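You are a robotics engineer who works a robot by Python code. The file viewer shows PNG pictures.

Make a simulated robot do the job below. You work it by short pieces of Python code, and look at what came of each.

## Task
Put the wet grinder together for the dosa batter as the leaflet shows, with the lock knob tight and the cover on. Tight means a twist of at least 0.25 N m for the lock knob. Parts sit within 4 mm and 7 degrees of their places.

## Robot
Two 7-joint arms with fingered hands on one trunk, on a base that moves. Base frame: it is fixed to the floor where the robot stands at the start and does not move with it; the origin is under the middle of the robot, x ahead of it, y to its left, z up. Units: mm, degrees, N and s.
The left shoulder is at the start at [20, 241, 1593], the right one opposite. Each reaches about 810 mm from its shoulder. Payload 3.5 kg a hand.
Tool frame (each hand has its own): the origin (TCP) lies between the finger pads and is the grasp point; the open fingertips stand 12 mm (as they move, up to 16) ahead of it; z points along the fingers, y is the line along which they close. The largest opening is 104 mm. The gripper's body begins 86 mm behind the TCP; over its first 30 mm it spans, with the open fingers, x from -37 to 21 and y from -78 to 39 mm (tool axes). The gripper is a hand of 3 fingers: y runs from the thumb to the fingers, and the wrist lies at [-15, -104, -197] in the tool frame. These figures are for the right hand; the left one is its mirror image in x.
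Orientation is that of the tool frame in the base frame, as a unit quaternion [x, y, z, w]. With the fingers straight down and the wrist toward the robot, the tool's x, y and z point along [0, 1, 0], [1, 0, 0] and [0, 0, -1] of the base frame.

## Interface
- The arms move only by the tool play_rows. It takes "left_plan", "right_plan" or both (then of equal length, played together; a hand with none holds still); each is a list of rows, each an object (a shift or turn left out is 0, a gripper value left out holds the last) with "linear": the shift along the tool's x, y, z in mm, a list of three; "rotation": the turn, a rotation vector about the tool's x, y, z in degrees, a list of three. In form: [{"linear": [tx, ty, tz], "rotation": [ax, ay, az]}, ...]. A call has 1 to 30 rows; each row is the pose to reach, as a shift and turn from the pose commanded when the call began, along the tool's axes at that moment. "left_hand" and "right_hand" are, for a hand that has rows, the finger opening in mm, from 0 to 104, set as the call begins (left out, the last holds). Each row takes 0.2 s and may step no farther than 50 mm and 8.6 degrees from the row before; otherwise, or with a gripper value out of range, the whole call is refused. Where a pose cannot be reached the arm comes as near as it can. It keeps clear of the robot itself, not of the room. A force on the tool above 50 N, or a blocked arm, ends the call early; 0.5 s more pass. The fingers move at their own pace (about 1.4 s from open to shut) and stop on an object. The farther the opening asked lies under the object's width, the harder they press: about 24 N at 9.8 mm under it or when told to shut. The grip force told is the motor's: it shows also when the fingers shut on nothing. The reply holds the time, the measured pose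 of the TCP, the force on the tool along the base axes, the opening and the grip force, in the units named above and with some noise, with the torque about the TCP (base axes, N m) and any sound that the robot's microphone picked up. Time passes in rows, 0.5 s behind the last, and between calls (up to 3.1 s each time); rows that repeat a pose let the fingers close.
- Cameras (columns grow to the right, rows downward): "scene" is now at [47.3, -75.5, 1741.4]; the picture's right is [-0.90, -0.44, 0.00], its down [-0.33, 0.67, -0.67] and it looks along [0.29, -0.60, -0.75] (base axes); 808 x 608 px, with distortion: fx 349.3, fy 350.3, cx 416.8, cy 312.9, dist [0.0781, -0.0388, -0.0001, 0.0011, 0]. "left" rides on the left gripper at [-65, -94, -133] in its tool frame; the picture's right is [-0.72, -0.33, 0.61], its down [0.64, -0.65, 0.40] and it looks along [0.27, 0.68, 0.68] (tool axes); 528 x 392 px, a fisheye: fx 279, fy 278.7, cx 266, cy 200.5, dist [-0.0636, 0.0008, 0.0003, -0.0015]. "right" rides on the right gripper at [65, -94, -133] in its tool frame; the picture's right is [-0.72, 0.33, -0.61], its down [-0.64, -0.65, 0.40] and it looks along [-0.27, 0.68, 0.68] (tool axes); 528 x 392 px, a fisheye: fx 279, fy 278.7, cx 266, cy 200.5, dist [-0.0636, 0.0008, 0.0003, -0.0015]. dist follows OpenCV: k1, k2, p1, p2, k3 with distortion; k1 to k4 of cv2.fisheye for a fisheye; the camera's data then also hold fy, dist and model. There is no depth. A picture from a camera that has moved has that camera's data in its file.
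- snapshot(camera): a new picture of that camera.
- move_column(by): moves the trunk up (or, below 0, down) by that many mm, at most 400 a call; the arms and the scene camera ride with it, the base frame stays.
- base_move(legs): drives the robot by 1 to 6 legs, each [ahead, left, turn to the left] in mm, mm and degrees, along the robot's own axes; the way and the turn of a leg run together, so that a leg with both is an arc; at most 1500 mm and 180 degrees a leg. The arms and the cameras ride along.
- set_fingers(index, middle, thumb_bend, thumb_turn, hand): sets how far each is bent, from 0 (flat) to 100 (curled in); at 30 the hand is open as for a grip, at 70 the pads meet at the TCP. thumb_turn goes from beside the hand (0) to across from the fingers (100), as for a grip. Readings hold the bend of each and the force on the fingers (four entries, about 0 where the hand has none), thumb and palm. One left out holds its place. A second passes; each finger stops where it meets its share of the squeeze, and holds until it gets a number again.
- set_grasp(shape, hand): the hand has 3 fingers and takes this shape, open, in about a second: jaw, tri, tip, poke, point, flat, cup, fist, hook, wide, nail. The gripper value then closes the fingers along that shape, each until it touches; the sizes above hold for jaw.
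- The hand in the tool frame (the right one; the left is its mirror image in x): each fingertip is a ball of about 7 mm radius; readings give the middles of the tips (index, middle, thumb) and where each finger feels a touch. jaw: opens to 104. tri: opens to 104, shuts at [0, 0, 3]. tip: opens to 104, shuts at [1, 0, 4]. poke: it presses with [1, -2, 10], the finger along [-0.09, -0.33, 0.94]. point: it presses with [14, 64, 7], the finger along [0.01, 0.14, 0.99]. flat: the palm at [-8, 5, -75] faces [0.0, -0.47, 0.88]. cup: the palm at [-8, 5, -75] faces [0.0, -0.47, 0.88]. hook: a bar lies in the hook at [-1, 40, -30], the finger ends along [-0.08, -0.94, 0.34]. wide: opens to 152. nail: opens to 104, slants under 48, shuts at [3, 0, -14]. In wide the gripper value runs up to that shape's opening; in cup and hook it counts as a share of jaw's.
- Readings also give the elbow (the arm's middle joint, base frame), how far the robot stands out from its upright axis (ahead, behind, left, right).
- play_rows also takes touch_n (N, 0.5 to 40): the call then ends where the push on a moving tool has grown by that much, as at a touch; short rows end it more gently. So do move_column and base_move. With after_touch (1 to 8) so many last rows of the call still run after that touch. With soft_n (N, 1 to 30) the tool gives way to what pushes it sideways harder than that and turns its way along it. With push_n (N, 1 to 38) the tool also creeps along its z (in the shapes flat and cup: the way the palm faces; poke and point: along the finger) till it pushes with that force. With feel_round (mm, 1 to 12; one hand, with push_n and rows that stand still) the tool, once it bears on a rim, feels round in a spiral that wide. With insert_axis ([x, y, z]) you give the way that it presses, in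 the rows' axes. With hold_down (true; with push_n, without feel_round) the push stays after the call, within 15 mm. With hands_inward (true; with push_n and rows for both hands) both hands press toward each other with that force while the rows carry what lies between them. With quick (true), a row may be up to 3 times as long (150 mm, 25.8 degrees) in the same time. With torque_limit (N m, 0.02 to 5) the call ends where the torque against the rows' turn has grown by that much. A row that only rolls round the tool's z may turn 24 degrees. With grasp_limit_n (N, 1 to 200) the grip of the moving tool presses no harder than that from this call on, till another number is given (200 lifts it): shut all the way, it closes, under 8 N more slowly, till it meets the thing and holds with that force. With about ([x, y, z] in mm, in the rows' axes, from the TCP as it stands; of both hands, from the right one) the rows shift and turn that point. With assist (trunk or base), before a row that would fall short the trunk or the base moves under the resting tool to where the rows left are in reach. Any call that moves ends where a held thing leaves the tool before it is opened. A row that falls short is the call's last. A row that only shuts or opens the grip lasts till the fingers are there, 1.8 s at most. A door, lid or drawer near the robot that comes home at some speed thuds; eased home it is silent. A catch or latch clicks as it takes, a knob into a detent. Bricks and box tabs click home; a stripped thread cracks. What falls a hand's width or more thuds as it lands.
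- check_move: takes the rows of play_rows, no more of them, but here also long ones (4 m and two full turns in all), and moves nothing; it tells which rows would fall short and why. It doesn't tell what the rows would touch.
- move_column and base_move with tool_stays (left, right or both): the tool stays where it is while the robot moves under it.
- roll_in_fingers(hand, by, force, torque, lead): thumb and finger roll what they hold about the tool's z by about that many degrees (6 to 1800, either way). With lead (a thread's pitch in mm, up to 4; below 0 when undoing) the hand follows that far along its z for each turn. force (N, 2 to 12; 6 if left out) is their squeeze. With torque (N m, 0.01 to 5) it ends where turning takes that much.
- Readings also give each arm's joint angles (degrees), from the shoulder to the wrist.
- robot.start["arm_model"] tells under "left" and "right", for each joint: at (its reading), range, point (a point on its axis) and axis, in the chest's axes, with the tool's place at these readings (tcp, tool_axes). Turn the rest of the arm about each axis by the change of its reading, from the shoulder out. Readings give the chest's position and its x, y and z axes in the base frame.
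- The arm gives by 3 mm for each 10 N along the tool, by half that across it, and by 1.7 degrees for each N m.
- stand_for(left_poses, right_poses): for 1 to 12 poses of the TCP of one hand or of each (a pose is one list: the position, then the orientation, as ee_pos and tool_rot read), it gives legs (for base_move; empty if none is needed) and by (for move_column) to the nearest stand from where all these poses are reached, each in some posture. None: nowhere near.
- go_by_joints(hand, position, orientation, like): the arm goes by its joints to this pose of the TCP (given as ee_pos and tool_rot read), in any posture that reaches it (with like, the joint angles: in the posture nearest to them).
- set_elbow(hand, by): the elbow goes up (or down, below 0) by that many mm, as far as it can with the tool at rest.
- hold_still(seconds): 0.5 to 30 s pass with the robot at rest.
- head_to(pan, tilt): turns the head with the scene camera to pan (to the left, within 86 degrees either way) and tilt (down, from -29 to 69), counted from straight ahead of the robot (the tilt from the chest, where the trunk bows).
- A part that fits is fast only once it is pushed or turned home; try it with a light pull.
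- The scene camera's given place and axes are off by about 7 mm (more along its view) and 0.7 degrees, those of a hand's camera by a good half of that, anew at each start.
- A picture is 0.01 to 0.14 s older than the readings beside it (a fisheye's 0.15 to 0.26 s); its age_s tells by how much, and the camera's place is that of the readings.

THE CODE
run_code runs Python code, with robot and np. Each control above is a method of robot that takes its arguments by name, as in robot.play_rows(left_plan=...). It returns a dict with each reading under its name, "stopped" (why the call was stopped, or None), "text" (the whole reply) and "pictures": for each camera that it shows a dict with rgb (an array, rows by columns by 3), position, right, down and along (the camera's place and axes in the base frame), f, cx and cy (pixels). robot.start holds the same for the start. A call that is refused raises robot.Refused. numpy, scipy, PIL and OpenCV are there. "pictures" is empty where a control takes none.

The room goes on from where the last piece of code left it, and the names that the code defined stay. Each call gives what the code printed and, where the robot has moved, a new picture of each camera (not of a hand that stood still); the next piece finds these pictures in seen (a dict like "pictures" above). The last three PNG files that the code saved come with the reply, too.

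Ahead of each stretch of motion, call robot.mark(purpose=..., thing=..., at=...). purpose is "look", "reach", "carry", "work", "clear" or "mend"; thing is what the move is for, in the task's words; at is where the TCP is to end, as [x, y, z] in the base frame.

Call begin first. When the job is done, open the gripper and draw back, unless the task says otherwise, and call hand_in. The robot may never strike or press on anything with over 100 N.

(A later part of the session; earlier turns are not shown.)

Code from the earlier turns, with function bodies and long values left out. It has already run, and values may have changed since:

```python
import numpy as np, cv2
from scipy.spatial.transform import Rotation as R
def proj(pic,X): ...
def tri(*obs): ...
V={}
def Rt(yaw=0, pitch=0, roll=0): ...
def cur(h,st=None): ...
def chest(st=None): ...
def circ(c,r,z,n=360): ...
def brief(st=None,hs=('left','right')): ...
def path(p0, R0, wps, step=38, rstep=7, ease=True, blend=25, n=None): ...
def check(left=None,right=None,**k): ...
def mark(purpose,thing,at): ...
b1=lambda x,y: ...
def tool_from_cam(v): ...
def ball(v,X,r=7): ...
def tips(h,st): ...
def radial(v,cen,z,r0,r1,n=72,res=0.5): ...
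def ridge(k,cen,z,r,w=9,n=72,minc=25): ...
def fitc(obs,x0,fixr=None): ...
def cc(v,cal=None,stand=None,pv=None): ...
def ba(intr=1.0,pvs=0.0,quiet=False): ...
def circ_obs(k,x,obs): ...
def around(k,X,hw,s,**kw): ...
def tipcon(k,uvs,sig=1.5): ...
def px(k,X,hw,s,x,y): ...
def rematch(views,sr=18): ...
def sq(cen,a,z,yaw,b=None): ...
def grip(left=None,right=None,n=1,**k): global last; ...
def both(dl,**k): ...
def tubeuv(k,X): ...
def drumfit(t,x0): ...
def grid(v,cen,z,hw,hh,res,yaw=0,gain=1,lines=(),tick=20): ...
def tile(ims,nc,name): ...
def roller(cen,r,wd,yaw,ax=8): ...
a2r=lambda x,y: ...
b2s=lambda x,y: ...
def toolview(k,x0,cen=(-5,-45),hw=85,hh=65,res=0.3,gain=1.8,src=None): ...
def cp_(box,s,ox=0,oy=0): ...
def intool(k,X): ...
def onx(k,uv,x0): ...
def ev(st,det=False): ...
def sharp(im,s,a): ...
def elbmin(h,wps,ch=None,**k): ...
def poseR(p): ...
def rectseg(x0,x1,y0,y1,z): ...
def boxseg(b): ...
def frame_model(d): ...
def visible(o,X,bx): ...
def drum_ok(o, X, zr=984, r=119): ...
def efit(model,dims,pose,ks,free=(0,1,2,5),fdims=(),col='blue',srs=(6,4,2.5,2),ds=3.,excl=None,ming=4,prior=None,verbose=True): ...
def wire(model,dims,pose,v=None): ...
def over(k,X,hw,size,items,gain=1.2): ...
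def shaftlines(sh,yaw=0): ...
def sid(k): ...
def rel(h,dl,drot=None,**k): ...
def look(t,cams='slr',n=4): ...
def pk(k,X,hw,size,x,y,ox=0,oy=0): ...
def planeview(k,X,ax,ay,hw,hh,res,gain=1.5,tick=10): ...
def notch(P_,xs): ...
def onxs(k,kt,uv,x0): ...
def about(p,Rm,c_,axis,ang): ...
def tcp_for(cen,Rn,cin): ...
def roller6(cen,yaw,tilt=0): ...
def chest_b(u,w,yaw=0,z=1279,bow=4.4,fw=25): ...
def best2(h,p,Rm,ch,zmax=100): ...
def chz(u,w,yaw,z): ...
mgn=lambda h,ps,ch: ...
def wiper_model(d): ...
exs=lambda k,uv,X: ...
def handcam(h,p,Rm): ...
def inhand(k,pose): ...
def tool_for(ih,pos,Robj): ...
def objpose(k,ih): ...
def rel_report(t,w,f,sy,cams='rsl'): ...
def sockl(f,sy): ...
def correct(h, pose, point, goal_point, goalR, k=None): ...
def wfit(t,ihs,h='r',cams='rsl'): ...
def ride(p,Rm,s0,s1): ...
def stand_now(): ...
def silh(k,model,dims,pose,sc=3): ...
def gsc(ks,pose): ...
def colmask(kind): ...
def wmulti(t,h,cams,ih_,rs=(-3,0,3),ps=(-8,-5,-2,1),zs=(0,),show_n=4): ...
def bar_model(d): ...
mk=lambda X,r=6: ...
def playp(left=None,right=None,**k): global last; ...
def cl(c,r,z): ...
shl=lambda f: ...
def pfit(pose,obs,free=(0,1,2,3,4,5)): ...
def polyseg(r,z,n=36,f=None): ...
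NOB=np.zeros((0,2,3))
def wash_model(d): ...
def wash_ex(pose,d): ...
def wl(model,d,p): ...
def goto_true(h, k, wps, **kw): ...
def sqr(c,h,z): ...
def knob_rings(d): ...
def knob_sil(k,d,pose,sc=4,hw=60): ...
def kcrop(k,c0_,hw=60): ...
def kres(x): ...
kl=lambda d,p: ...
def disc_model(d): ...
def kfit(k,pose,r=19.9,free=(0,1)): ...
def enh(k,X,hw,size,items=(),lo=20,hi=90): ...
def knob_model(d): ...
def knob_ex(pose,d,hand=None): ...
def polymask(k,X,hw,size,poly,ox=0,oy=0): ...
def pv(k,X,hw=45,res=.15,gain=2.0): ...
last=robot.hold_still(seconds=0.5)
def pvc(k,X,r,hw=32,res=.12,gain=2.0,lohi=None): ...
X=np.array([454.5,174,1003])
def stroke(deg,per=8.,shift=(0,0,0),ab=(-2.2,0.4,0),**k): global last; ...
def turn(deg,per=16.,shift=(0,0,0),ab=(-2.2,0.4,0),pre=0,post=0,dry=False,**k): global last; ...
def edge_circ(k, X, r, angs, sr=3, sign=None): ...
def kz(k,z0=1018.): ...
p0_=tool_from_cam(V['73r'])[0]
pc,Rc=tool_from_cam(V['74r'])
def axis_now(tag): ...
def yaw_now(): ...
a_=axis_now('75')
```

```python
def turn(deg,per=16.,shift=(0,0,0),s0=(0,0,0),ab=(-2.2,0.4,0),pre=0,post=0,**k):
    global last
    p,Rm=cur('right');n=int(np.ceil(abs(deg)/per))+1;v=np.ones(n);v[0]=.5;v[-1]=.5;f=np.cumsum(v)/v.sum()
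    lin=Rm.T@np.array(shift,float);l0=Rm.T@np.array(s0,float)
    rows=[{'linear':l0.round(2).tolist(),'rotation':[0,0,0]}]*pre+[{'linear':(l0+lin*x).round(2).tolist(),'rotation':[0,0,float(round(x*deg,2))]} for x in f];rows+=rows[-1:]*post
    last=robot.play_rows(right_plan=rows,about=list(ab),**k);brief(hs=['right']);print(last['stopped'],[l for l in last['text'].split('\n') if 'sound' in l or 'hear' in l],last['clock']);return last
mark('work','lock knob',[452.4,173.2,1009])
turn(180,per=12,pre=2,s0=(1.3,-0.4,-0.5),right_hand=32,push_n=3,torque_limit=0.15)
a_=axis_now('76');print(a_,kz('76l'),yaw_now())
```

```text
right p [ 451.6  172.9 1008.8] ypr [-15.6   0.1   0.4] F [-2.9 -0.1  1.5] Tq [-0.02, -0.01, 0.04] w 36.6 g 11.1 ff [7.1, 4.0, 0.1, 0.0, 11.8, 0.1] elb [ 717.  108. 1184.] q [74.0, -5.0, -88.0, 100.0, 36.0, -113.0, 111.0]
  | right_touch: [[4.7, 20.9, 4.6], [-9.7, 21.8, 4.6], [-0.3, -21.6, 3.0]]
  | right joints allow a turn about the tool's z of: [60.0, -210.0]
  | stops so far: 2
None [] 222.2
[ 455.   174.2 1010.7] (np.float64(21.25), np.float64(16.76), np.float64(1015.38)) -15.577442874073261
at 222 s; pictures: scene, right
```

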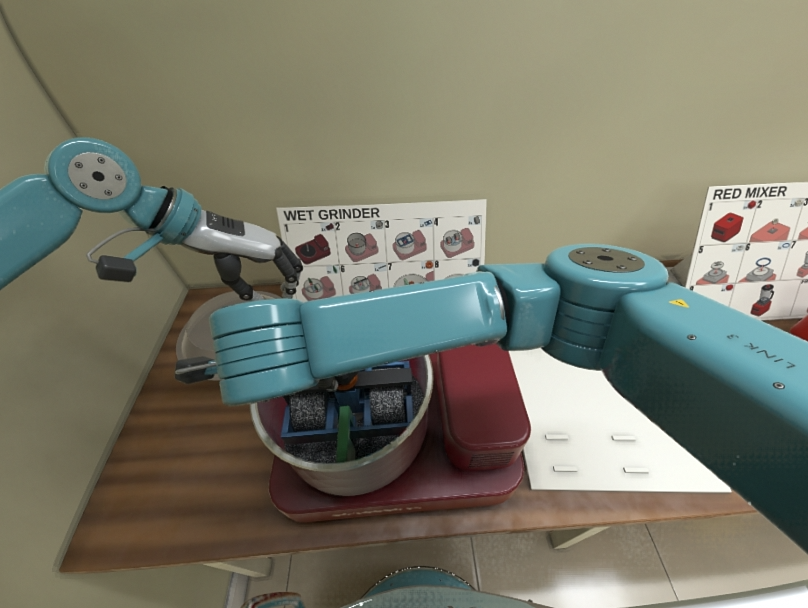

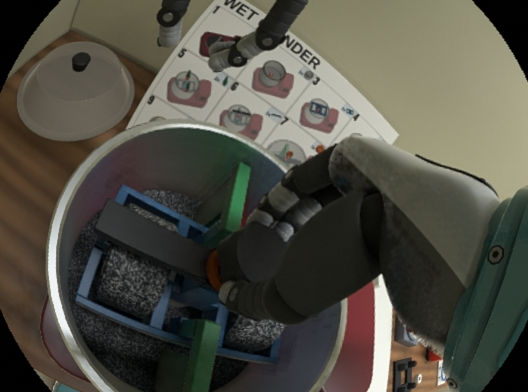

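```python
tot=464;cyc=0
def cycle(tag):
    global tot
    z_=cur('right')[0][2]
    mark('reach','lock knob',[456.8,173.0,z_])
    r_=turn(-180,per=20,pre=1,right_hand=60,shift=(0,0,0.8))
    if r_['stopped'] or abs(yaw_now()-164)>3: return False
    mark('work','lock knob',[452.4,173.2,z_-0.8])
    y0=yaw_now();r_=turn(180,per=12,pre=1,right_hand=32,push_n=3,torque_limit=0.15)
    tot+=y0-yaw_now();a_=axis_now(tag);print('==',round(tot),a_,kz(tag+'l',a_[2]+6))
    return not r_['stopped'] and abs(r_['right_wrist_torque'][2])<0.1 and r_['right_joint angles'][5]>-119 and np.hypot(*r_['right_wrist_force'][:2])<7
for t_ in ['77','78']:
    if not cycle(t_): break
```

```text
right p [ 459.7  171.4 1008.4] ypr [163.9   0.2   0.1] F [-0.2  0.3  0.6] Tq [-0.01, 0.03, -0.02] w 59.1 g 0.1 ff [0.0, 0.0, 0.0, 0.1, 0.0, 0.1] elb [ 703.  116. 1228.] q [84.0, -8.0, -89.0, 52.0, 117.0, -95.0, -103.0]
  | right joints allow a turn about the tool's z of: [240.0, -30.0]
  | stops so far: 2
None [] 226.0
right p [ 452.8  173.8 1007.6] ypr [-15.7   0.2   0.2] F [-3.1  0.   1.6] Tq [-0.04, 0.04, 0.04] w 38.0 g 14.1 ff [8.3, 5.0, 0.0, 0.0, 13.1, 0.0] elb [ 714.  109. 1175.] q [74.0, -5.0, -88.0, 100.0, 35.0, -113.0, 110.0]
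  | right_touch: [[3.7, 21.0, 4.1], [-10.1, 20.9, 3.8], [-0.1, -21.9, 3.2]]
  | right joints allow a turn about the tool's z of: [60.0, -210.0]
  | stops so far: 2
None [] 230.7
== 644 [ 455.5  172.5 1007. ] (np.float64(17.49), np.float64(16.65), np.float64(1014.24))
right p [ 458.1  171.1 1007.1] ypr [164.2   0.1  -0. ] F [ 0.2 -0.5  0.3] Tq [0.03, 0.04, 0.01] w 59.2 g 0.1 ff [0.0, 0.0, 0.0, 0.0, 0.1, 0.0] elb [ 699.  117. 1227.] q [84.0, -8.0, -89.0, 52.0, 116.0, -95.0, -103.0]
  | right joints allow a turn about the tool's z of: [240.0, -30.0]
  | stops so far: 2
None [] 234.6
right p [ 453.9  172.9 1005.4] ypr [-16.1   0.2   0.3] F [-3.6 -0.2  3.7] Tq [-0.04, 0.02, 0.06] w 37.9 g 13.7 ff [7.7, 4.9, 0.1, 0.0, 13.8, 0.0] elb [ 714.  103. 1173.] q [72.0, -5.0, -87.0, 100.0, 34.0, -114.0, 109.0]
  | right_touch: [[4.3, 21.0, 3.8], [-10.4, 21.9, 4.0], [-0.3, -21.8, 3.6]]
  | right joints allow a turn about the tool's z of: [60.0, -210.0]
  | stops so far: 2
None [] 239.4
== 824 [ 455.7  173.5 1006.6] (np.float64(17.61), np.float64(16.38), np.float64(1013.44))
at 239 s; pictures: scene, right
```

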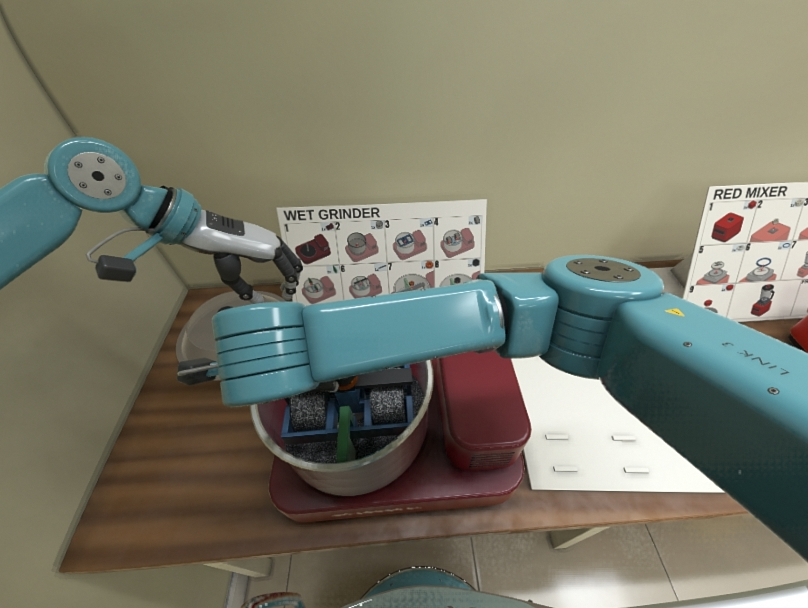

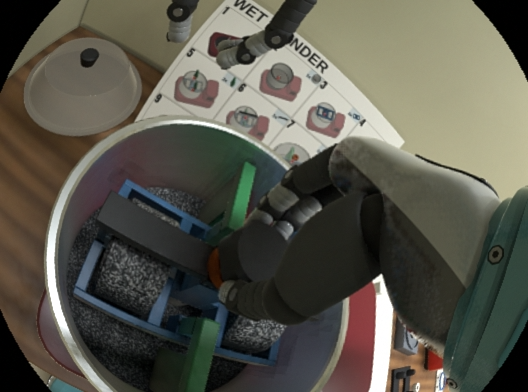

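```python
def cycle(tag,sh_=(0,0,1.0)):
    global tot
    z_=cur('right')[0][2]
    mark('reach','lock knob',[456.8,173.0,z_+1])
    r_=turn(-180,per=22,pre=1,right_hand=60,shift=sh_)
    if r_['stopped'] or abs(yaw_now()-164)>3: return False
    mark('work','lock knob',[452.4,173.2,z_-0.8])
    y0=yaw_now();r_=turn(180,per=12,pre=1,right_hand=32,push_n=3,torque_limit=0.15)
    tot+=y0-yaw_now();a_=axis_now(tag);print('==',round(tot),a_,kz(tag+'l',1017.3-tot/360*1.65))
    return not r_['stopped'] and abs(r_['right_wrist_torque'][2])<0.1 and r_['right_joint angles'][5]>-119 and np.hypot(*r_['right_wrist_force'][:2])<7
if cycle('79',(-1.4,0,1.6)): cycle('80')
```

```text
right p [ 456.9  172.2 1006.4] ypr [164.3   0.1   0.3] F [ 0.6 -0.   0.3] Tq [-0.01, 0.03, 0.02] w 58.7 g 0.1 ff [0.0, 0.0, 0.0, 0.0, 0.0, 0.0] elb [ 697.  116. 1228.] q [83.0, -9.0, -88.0, 51.0, 115.0, -96.0, -103.0]
  | right joints allow a turn about the tool's z of: [240.0, -30.0]
  | stops so far: 2
None [] 243.7
right p [ 451.8  172.8 1004.9] ypr [-16.1   0.3   0.4] F [ 1.5 -1.1  3. ] Tq [-0.03, -0.01, 0.05] w 37.9 g 14.5 ff [7.4, 5.2, 0.0, 0.0, 12.9, 0.0] elb [ 716.  101. 1164.] q [70.0, -6.0, -86.0, 99.0, 31.0, -114.0, 108.0]
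  | right_touch: [[4.4, 20.8, 4.3], [-9.5, 22.6, 3.7], [-1.4, -22.3, 4.0]]
  | right joints allow a turn about the tool's z of: [60.0, -200.0]
  | stops so far: 2
None [] 248.5
== 1004 [ 454.8  173.7 1004.8] (np.float64(18.33), np.float64(16.42), np.float64(1012.79))
right p [ 457.3  171.5 1004.6] ypr [164.1   0.4   0. ] F [0.  0.5 0.2] Tq [0.02, 0.01, -0.01] w 59.4 g 0.1 ff [0.1, 0.0, 0.0, 0.0, 0.0, 0.0] elb [ 697.  114. 1225.] q [83.0, -9.0, -88.0, 51.0, 115.0, -95.0, -103.0]
  | right joints allow a turn about the tool's z of: [240.0, -30.0]
  | stops so far: 2
None [] 252.3
right p [ 453.3  173.3 1002.6] ypr [-15.7   0.2   0.2] F [ 4.6 -0.4  2.8] Tq [-0.04, 0.01, 0.06] w 37.0 g 12.3 ff [7.8, 5.1, 0.0, 0.0, 11.5, 0.0] elb [ 718.  101. 1162.] q [70.0, -6.0, -86.0, 100.0, 31.0, -115.0, 107.0]
  | right_touch: [[4.8, 21.5, 4.0], [-9.8, 22.0, 4.7], [-0.9, -22.4, 3.4]]
  | right joints allow a turn about the tool's z of: [60.0, -200.0]
  | stops so far: 2
None [] 257.0
== 1184 [ 455.4  174.  1004.3] (np.float64(18.74), np.float64(16.99), np.float64(1012.15))
at 257 s; pictures: scene
```

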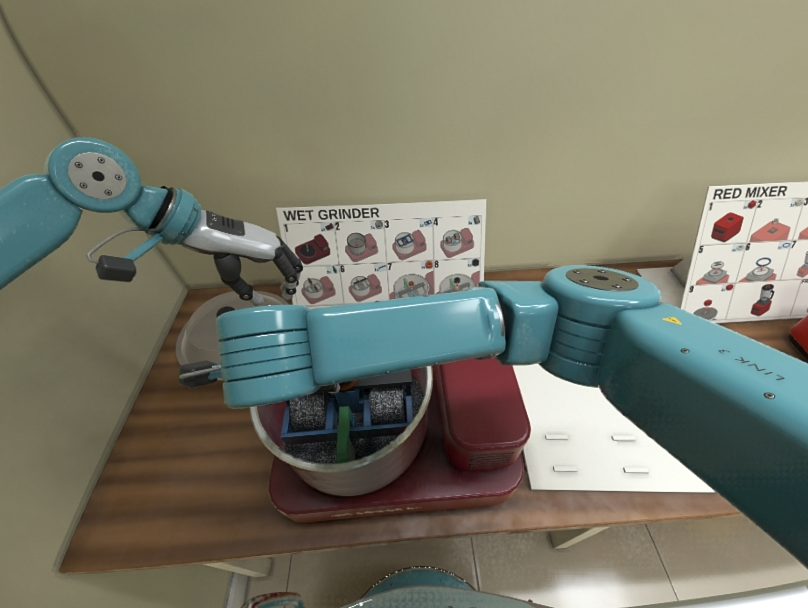

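```python
if cycle('81',(0.3,0,2.5)):
    if cycle('82',(0,0,1.5)): cycle('83',(0,0,1.5))
tile([over(k,X,45,400,[],gain=2.2) for k in ['73l',[k for k in ['81l','82l','83l'] if k in V][-1]]],2,'a.png')
```

```text
right p [ 455.4  171.7 1004.1] ypr [164.3   0.3  -0.1] F [-0.8 -0.6  0.1] Tq [0.02, -0.03, -0.03] w 60.9 g 0.1 ff [0.0, 0.0, 0.0, 0.1, 0.0, 0.1] elb [ 698.  114. 1222.] q [83.0, -9.0, -87.0, 52.0, 114.0, -96.0, -103.0]
  | right joints allow a turn about the tool's z of: [240.0, -30.0]
  | stops so far: 2
None [] 261.6
right p [ 452.4  174.2 1003.4] ypr [-16.1   0.5   0. ] F [3.4 0.7 4.6] Tq [0.0, 0.0, 0.07] w 36.9 g 11.7 ff [8.6, 5.9, 0.1, 0.0, 11.3, 0.0] elb [ 715.  101. 1159.] q [70.0, -6.0, -85.0, 99.0, 30.0, -115.0, 106.0]
  | right_touch: [[3.2, 21.0, 3.3], [-10.0, 21.2, 4.1], [0.1, -22.7, 3.6]]
  | right joints allow a turn about the tool's z of: [60.0, -200.0]
  | stops so far: 2
None [] 266.4
== 1364 [ 455.5  174.6 1003.7] (np.float64(18.94), np.float64(17.33), np.float64(1011.47))
right p [ 457.5  172.5 1004.7] ypr [164.1   0.2  -0.1] F [0.6 0.3 0. ] Tq [-0.03, 0.03, -0.01] w 60.4 g 0.0 ff [0.0, 0.0, 0.0, 0.0, 0.1, 0.0] elb [ 696.  116. 1224.] q [82.0, -9.0, -87.0, 52.0, 114.0, -96.0, -103.0]
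  | right joints allow a turn about the tool's z of: [240.0, -30.0]
  | stops so far: 2
None [] 270.7
STOPPED: stopped in row 14 (right hand): the torque grew by the amount asked; the commanded pose is now the measured one
right p [ 453.7  173.7 1004.2] ypr [30.2  0.2  0.3] F [2.6 2.2 1.5] Tq [-0.05, -0.04, 0.12] w 37.0 g 12.0 ff [7.2, 5.0, 0.1, 0.1, 11.6, 0.0] elb [ 797.  111. 1179.] q [75.0, 10.0, -88.0, 112.0, 36.0, -83.0, 71.0]
  | right_touch: [[4.6, 20.0, 4.2], [-9.6, 21.1, 4.0], [-1.6, -22.4, 2.4]]
  | right joints allow a turn about the tool's z of: [110.0, -160.0]
  | stops so far: 2
  | stopped in row 14 (right hand): the torque grew by the amount asked; the commanded pose is now the measured one
stopped in row 14 (right hand): the torque grew by the amount asked; the commanded pose is now the measured one [] 275.0
== 1498 [ 453.8  173.6 1004. ] (np.float64(19.14), np.float64(17.67), np.float64(1011.01))
at 275 s; pictures: scene, right, a.png
```

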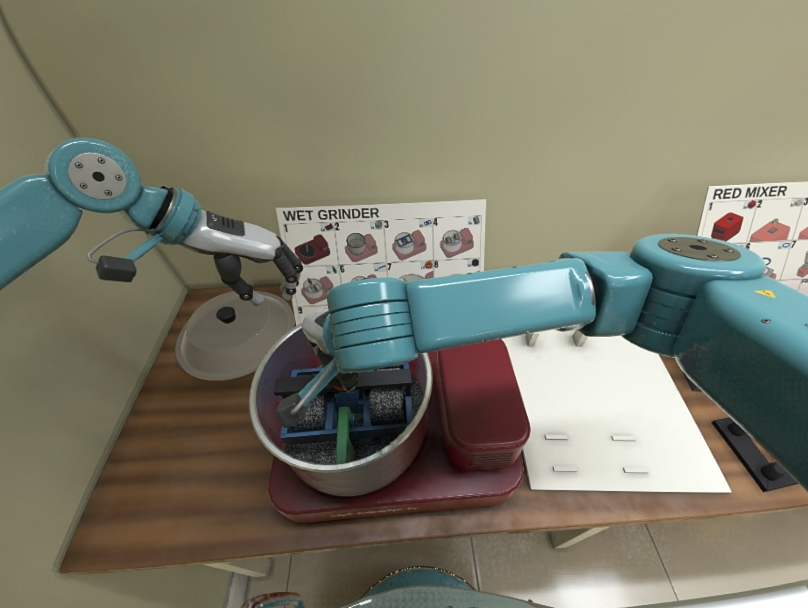

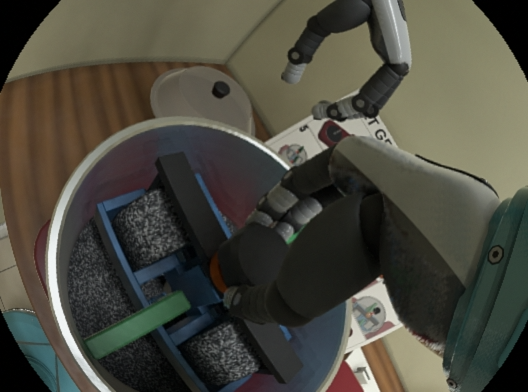

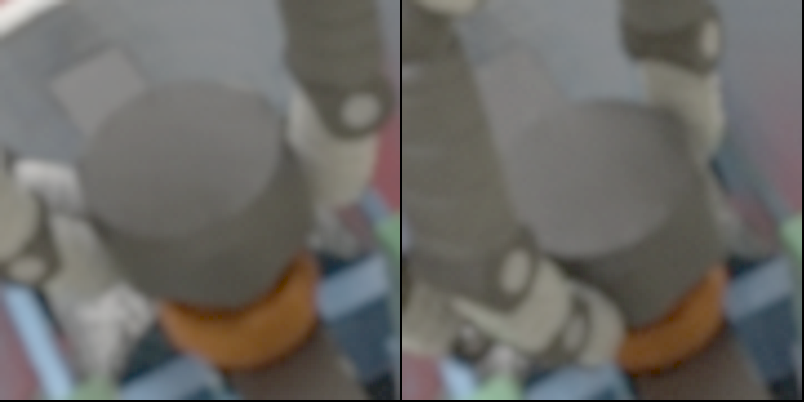

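```python
mark('work','lock knob',[452.4,173.4,1004])
y0=yaw_now();turn(45,per=3,pre=1,s0=(0.4,0.4,0),post=2,right_hand=27,torque_limit=0.27);tot+=y0-yaw_now();print(tot,last['right_wrist_torque'],[l for l in last['text'].split('\n') if 'mean' in l])
```

```text
STOPPED: stopped in row 10 (right hand): the torque grew by the amount asked; the commanded pose is now the measured one
right p [ 452.3  172.2 1003.9] ypr [8.2 0.3 0.4] F [0.7 1.4 0.3] Tq [0.07, 0.0, 0.35] w 34.7 g 18.4 ff [14.2, 7.5, 0.0, 0.0, 17.7, 0.0] elb [ 759.  108. 1170.] q [72.0, 3.0, -87.0, 108.0, 32.0, -99.0, 90.0]
  | right_touch: [[4.8, 21.1, 4.2], [-9.0, 21.5, 4.7], [0.1, -22.5, 2.9]]
  | right joints allow a turn about the tool's z of: [80.0, -180.0]
  | stops so far: 2
  | stopped in row 10 (right hand): the torque grew by the amount asked; the commanded pose is now the measured one
stopped in row 10 (right hand): the torque grew by the amount asked; the commanded pose is now the measured one [] 279.8
1520.304628699065 [-0.05, -0.05, 0.35] []
at 280 s; pictures: scene, right
```

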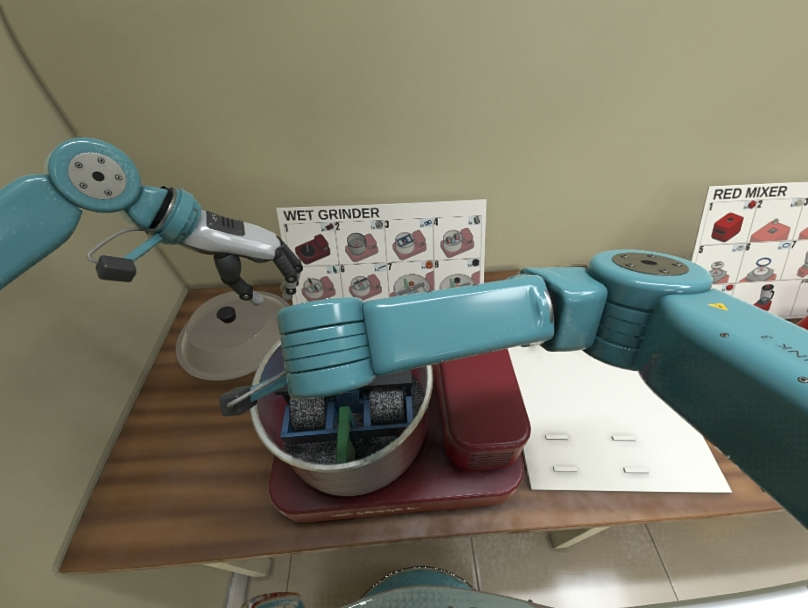

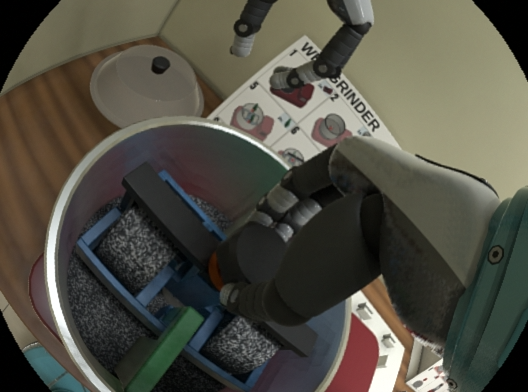

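```python
look('84',n=8)
Xc=np.array([168,442,795.])
tile([over(k,Xc,hw,600,[],gain=1.4) for k,hw in [('84s',70),('84r',70),('55r',70),('5l',130),('6l',130),('45l',110)]],3,'a.png')
Xk_=np.array([168,442,825.])
tile([over(k,Xk_,hw,400,[],gain=1.8) for k,hw in [('84s',18),('84r',18),('55r',18),('73r',18),('5l',35),('6l',35),('3l',35),('75r',18)]],4,'b.png')
for k in ['84s','84r','55r','73r','5l','6l','3l','75r','45l','61r']: print(k,cc(k)['position'])
```

```text
84s [ 542.   -91.3 1423. ]
84r [ 406.2   74.9 1135.2]
55r [ 390.5   86.7 1147.2]
73r [ 369.9  105.3 1140. ]
5l [ 198.1  238.8 1261.2]
6l [ 197.8  239.1 1074.2]
3l [ 298.3  142.2 1263.9]
75r [ 538.1  244.1 1141. ]
45l [ 488.   306.7 1175.1]
61r [ 489.3   72.4 1149. ]
at 280 s; pictures: a.png, b.png
```

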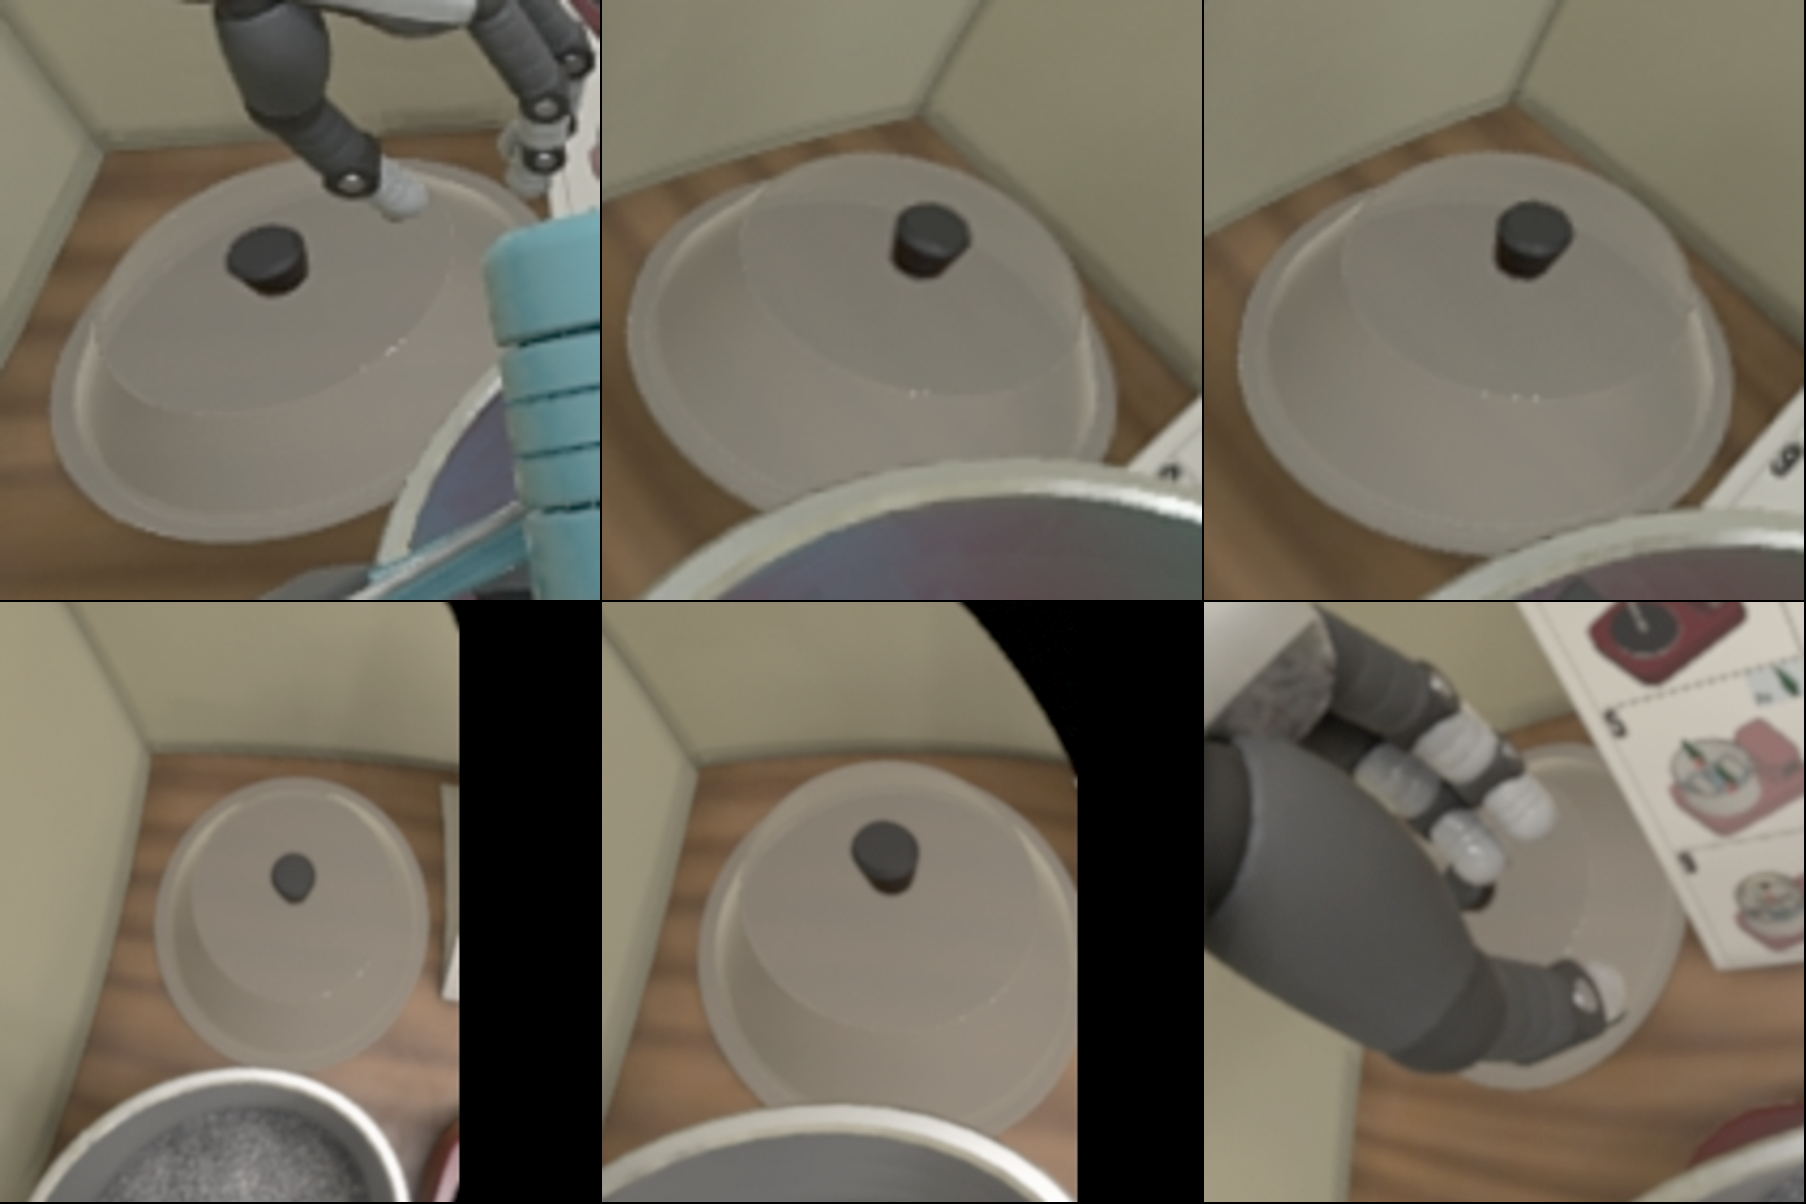

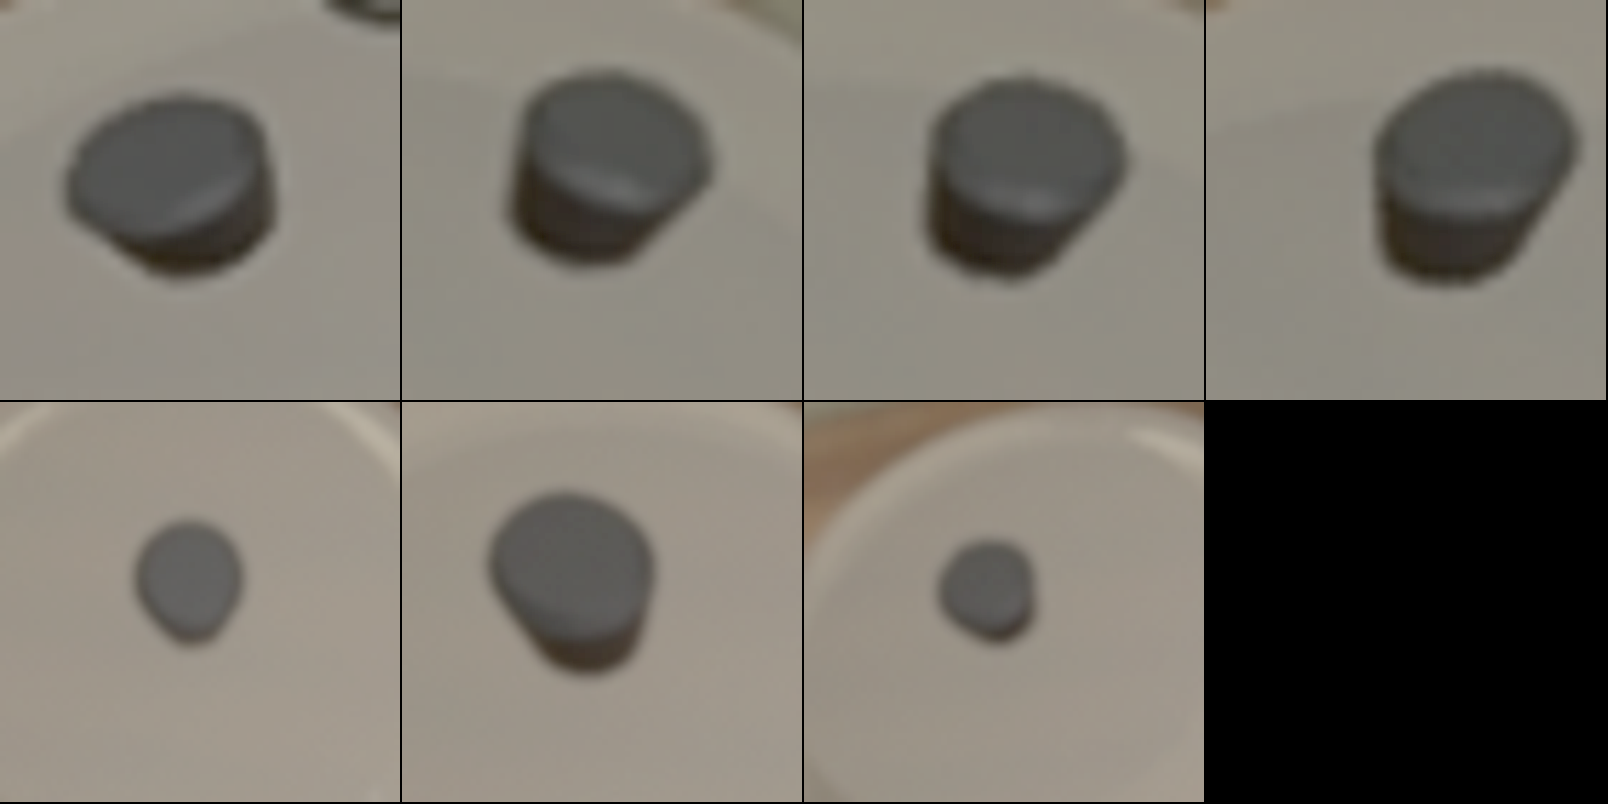

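```python
tk=tri(pk('84s',Xk_,18,400,167,160),pk('84r',Xk_,18,400,617,137,402),pk('55r',Xk_,18,400,1028,142,804),pk('73r',Xk_,18,400,1477,138,1206),pk('5l',Xk_,35,400,189,574,0,402),pk('6l',Xk_,35,400,572,560,402,402));print(tk)
def ck_model(d): return np.array(polyseg(d['r1'],-1.5,24)+polyseg(d['r2'],-d['h'],24)),NOB
def ck_ex(pose,d):
    def f(k,uv,X):
        Xl=(X-pose[:3])@poseR(pose);o=poseR(pose).T@(cc(k)['position']-pose[:3]);dd=o[:2]-Xl[:,:2]
        fac=(Xl[:,:2]*dd).sum(1)/np.linalg.norm(Xl[:,:2],axis=1)/np.linalg.norm(dd,axis=1);low=Xl[:,2]<-8
        return (low&(fac<0.5))|(~low&(fac>0.1))
    return f
CK=dict(r1=18,r2=14,h=24);ck=np.r_[tk[0],0,0,0];kc=['84s','84r','55r','73r','5l','6l','3l','56r']
for i in range(2): ck,CK=efit(ck_model,CK,ck,kc,col='dark',free=(0,1,2),fdims=('r1','r2','h'),srs=(3,2,1.5),ds=1.5,excl=ck_ex(ck,CK))
def brim_model(d): return np.array(polyseg(d['rb'],0,90)),NOB
def occl_drum(k,uv,X):
    o=cc(k)['position'];d=o-X;out=np.zeros(len(X),bool)
    for z_ in (984,950,900,870):
        P_=X+d*((z_-X[:,2])/d[:,2])[:,None];out|=np.linalg.norm(P_[:,:2]-[454.5,174.2],axis=1)<135
    return out
br,BR=efit(brim_model,dict(rb=130),np.r_[ck[:2],764,0,0,0],['58s','55r','73r','5l','6l','3l'],col='any',free=(0,1,2),fdims=('rb',),srs=(4,3,2,1.5),ds=4,excl=occl_drum)
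dm,DM=efit(brim_model,dict(rb=92),np.r_[ck[:2],ck[2]-CK['h'],0,0,0],['58s','55r','73r','6l'],col='any',free=(0,1,2),fdims=('rb',),srs=(4,3,2,1.5),ds=4,excl=occl_drum,ming=1)
tile([over(k,Xc,hw,600,[wl(ck_model,CK,ck),wl(brim_model,BR,br),wl(brim_model,DM,dm)],gain=1.4) for k,hw in [('58s',70),('73r',70),('55r',70),('5l',100),('6l',130),('3l',110)]],3,'a.png')
```

```text
(array([163.1, 447.6, 833.9]), [0.4, 5.1, 1.2, 8.9, 1.3, 1.2])
pose [161.94, 446.74, 835.49, 0.0, 0.0, 0.0] {'84s': (55, 0.14), '84r': (51, 0.79), '55r': (55, 0.46), '73r': (14, 0.64), '5l': (56, 0.12), '6l': (56, 0.11), '3l': (55, 0.19), '56r': (55, 0.34)} {'r1': 17.9, 'r2': 12.9, 'h': 22.4}
pose [161.93, 446.76, 835.48, 0.0, 0.0, 0.0] {'84s': (54, 0.14), '84r': (51, 0.77), '55r': (54, 0.47), '73r': (14, 0.57), '5l': (55, 0.11), '6l': (55, 0.13), '3l': (56, 0.19), '56r': (55, 0.34)} {'r1': 17.9, 'r2': 12.9, 'h': 22.4}
pose [161.58, 447.24, 767.66, 0.0, 0.0, 0.0] {'58s': (120, 0.28), '55r': (102, 0.29), '73r': (59, 0.77), '5l': (180, 0.18), '6l': (103, 0.3), '3l': (151, 0.22)} {'rb': 128.9}
pose [162.96, 444.61, 816.2, 0.0, 0.0, 0.0] {'58s': (89, 0.27), '55r': (89, 0.33), '73r': (65, 0.49), '6l': (81, 0.35)} {'rb': 85.8}
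at 280 s; pictures: a.png
```

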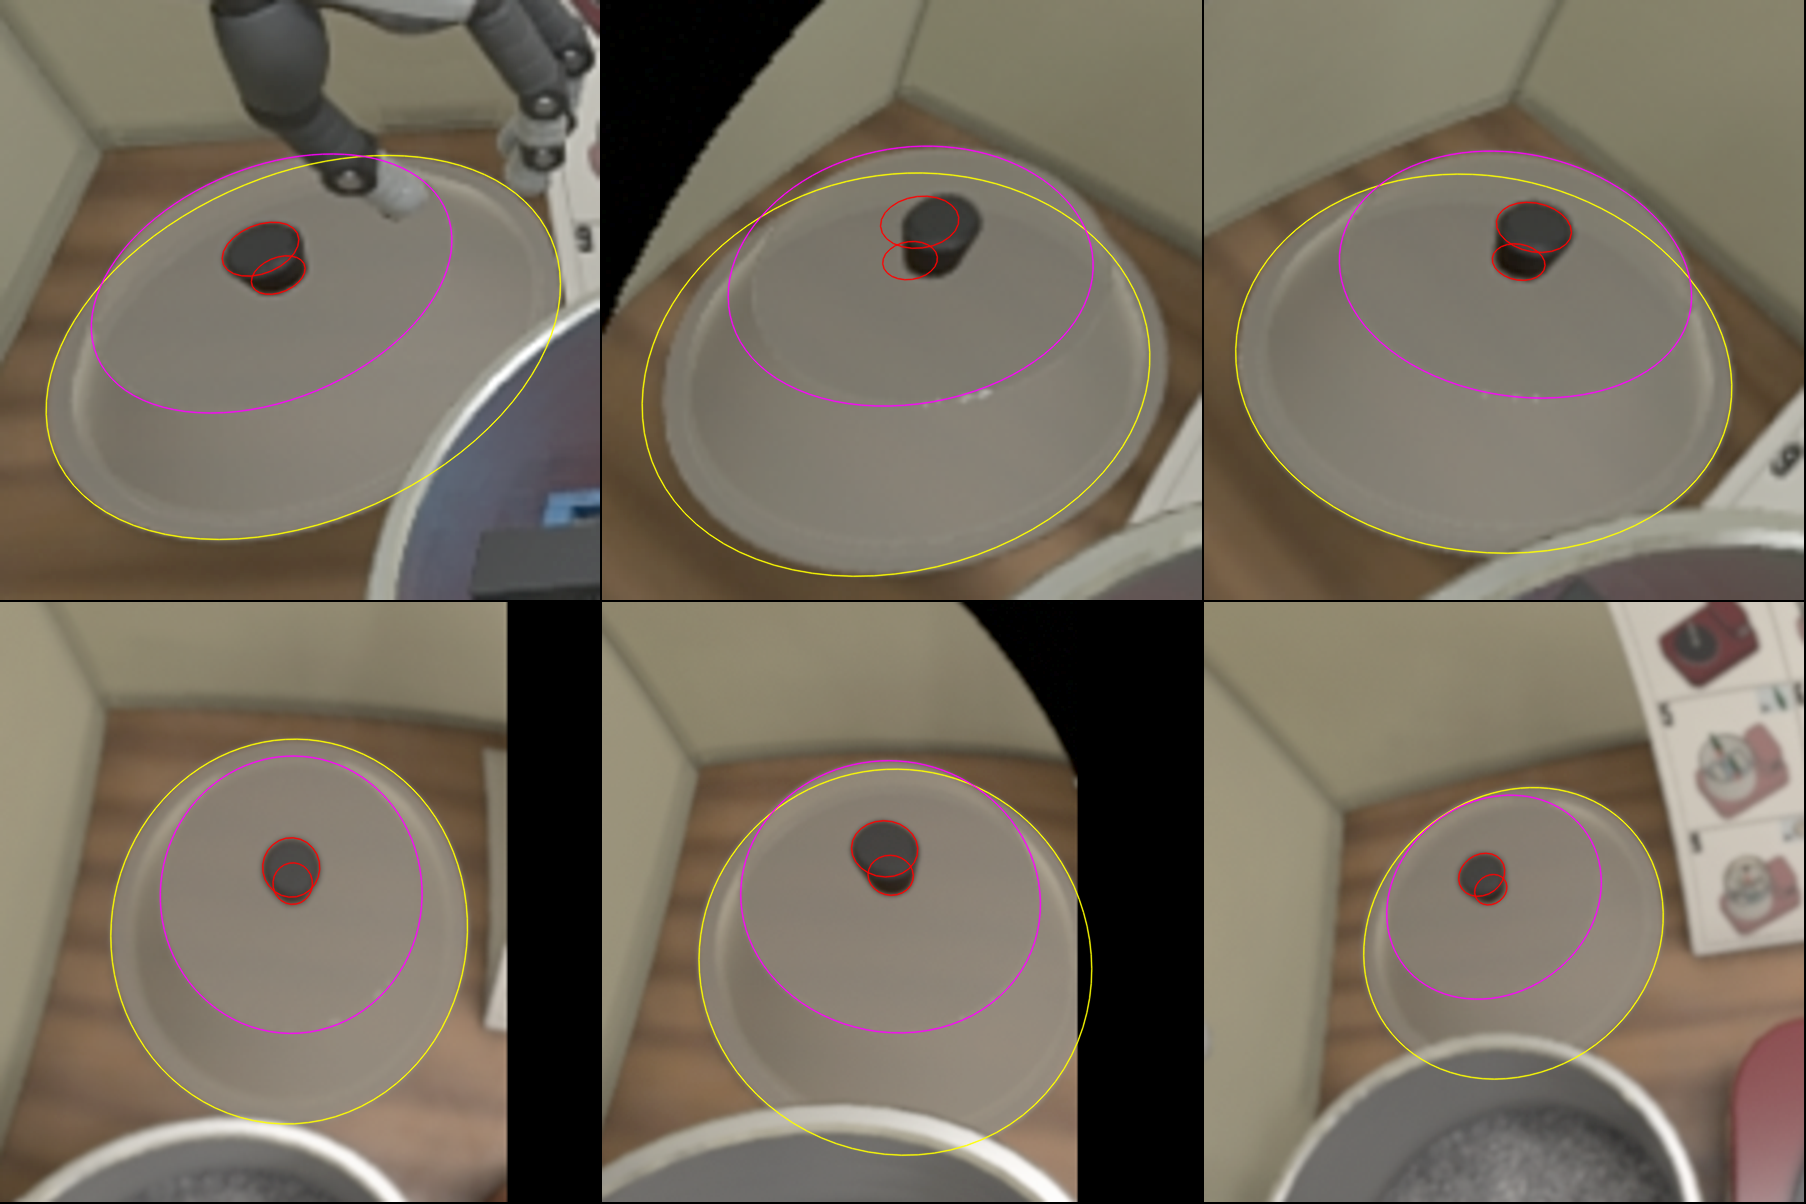

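```python
pl,Rl=cur('left');p,Rm=cur('right');ch=chest();print(ch[0])
for yw_,pt_ in [(10,0),(0,0),(20,0),(10,5)]:
    Rg=Rt(yw_,pt_);gc=np.array([161.8,446.9,828.5])+Rg@[-2.5,0,0]
    Lw=[([290,360,1030],Rt(-30)),(gc+[10,-15,110],Rg),(gc+[0,0,45],Rg),(gc,Rg)]
    print(yw_,pt_,best2('left',gc,Rg,ch));check(left=Lw);print(elbmin('left',Lw))
RPk=([705,150,1045],Rt(72))
check(right=[(p+[0,0,45],Rt(12)),RPk])
v=handcam('right',*RPk);print(proj(v,circ([454.5,174.2],129,985,8)).round(0).tolist())
```

```text
[ 533.1 -192.  1283.2]
10 0 None
17 rows: every row is in reach
left fingertips at the last pose, as now bent (base frame): [[869.0, -791.0, 825.0], [880.0, -777.0, 825.0], [841.0, -760.0, 826.0]]
[81, 78, 76, 75, 75, 76, 77, 79, 82, 87, 94, 104, 119, 140, 173, None, None]
0 0 None
15 rows: left hand would fall short: row 14, 15 (row 14: the arm is stretched; short by 5.0 mm and 0.0 degrees; the last pose is in reach with the trunk moved by -100.0 mm; with assist the robot looks for a place from which the rows are in reach)
left fingertips at the last pose, as now bent (base frame): [[865.0, -792.0, 825.0], [878.0, -780.0, 825.0], [843.0, -757.0, 826.0]]
[81, 78, 76, 75, 75, 76, 78, 81, 87, 97, 113, 137, 175, None, None]
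20 0 None
18 rows: every row is in reach
left fingertips at the last pose, as now bent (base frame): [[872.0, -789.0, 825.0], [880.0, -773.0, 825.0], [839.0, -764.0, 826.0]]
[81, 78, 76, 75, 75, 76, 78, 79, 81, 86, 92, 100, 110, 125, 146, 178, 218, None]
10 5 (array([ 57.,   3.,  46.,  27., -19., -34., -23.]), array([ 257.,   78., 1115.]), 25)
17 rows: every row is in reach
left fingertips at the last pose, as now bent (base frame): [[869.0, -791.0, 827.0], [880.0, -777.0, 827.0], [841.0, -761.0, 824.0]]
[81, 78, 76, 75, 75, 76, 77, 77, 78, 81, 87, 94, 107, 125, 151, 174, 189]
12 rows: every row is in reach
right fingertips at the last pose, as now bent (base frame): [[276.0, -902.0, 1041.0], [285.0, -918.0, 1041.0], [232.0, -929.0, 1042.0]]
[[252.0, 172.0], [313.0, 182.0], [329.0, 148.0], [310.0, 102.0], [271.0, 63.0], [223.0, 42.0], [184.0, 53.0], [187.0, 106.0]]
at 280 s; pictures: scene
```

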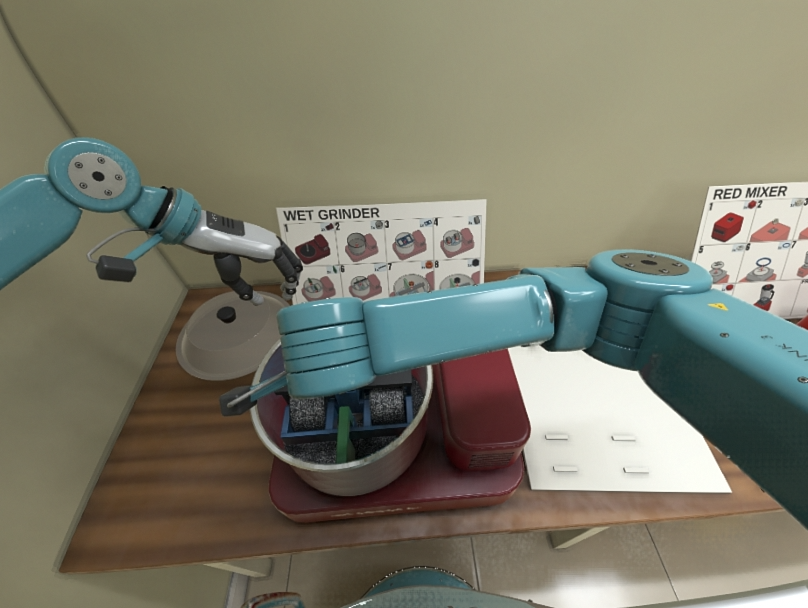

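```python
Rg=Rt(18,3.5);gc=np.array([161.8,446.9,831])+Rg@[-2.5,0,0];print(gc,best2('left',gc,Rg,ch))
Lw=[([290,360,1030],Rt(-28)),(gc+[10,-15,110],Rt(14,3)),(gc+[0,0,45],Rg),(gc,Rg)]
Lp=path(pl,Rl,Lw,step=34);Lp+=Lp[-1:]*2
Rp=[(p,Rm)]*2+path(p,Rm,[(p+[0,0,45],Rt(10)),RPk],step=34)
playp(Lp,Rp,dry=True);print(elbmin('left',Lw))
mark('reach','cover',gc)
playp(Lp,Rp,left_hand=54,right_hand=60)
```

```text
[164.2 447.7 831. ] (array([ 58.,   2.,  44.,  27., -31., -34.,  -4.]), array([ 263.,   82., 1119.]), 25)
20 every row is in reach
left fingertips at the last pose, as now bent (base frame): [[872.0, -789.0, 829.0], [880.0, -774.0, 829.0], [839.0, -763.0, 827.0]]
right fingertips at the last pose, as now bent (base frame): [[276.0, -902.0, 1041.0], [285.0, -918.0, 1041.0], [232.0, -929.0, 1042.0]]
[81, 78, 76, 75, 75, 76, 77, 78, 80, 84, 90, 99, 112, 131, 159, 183, 199]
left p [163.6 446.  832.9] ypr [18.   3.6  0. ] F [ 0.3  0.  -0.3] Tq [0.01, 0.01, -0.02] w 51.2 g 0.0 ff [0.0, 0.0, 0.0, 0.0, 0.0, 0.1] elb [ 198.   74. 1132.] q [61.0, 23.0, -64.0, 29.0, 39.0, -33.0, 39.0]
right p [ 703.5  147.6 1045.4] ypr [71.4  0.1 -0.1] F [ 0.1 -0.8  0.5] Tq [0.02, -0.01, 0.02] w 58.5 g 0.0 ff [0.0, 0.1, 0.0, 0.1, 0.0, 0.1] elb [1040.  -31. 1240.] q [75.0, 66.0, -77.0, 128.0, 89.0, -55.0, -13.0]
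  | left_mean force: [0.17, 0.1, -0.22]
  | right_mean force: [0.37, 0.05, -0.09]
  | left joints allow a turn about the tool's z of: [0.0, -20.0]
  | right joints allow a turn about the tool's z of: [40.0, -190.0]
  | stops so far: 2
at 284 s; pictures: scene, right, left
```

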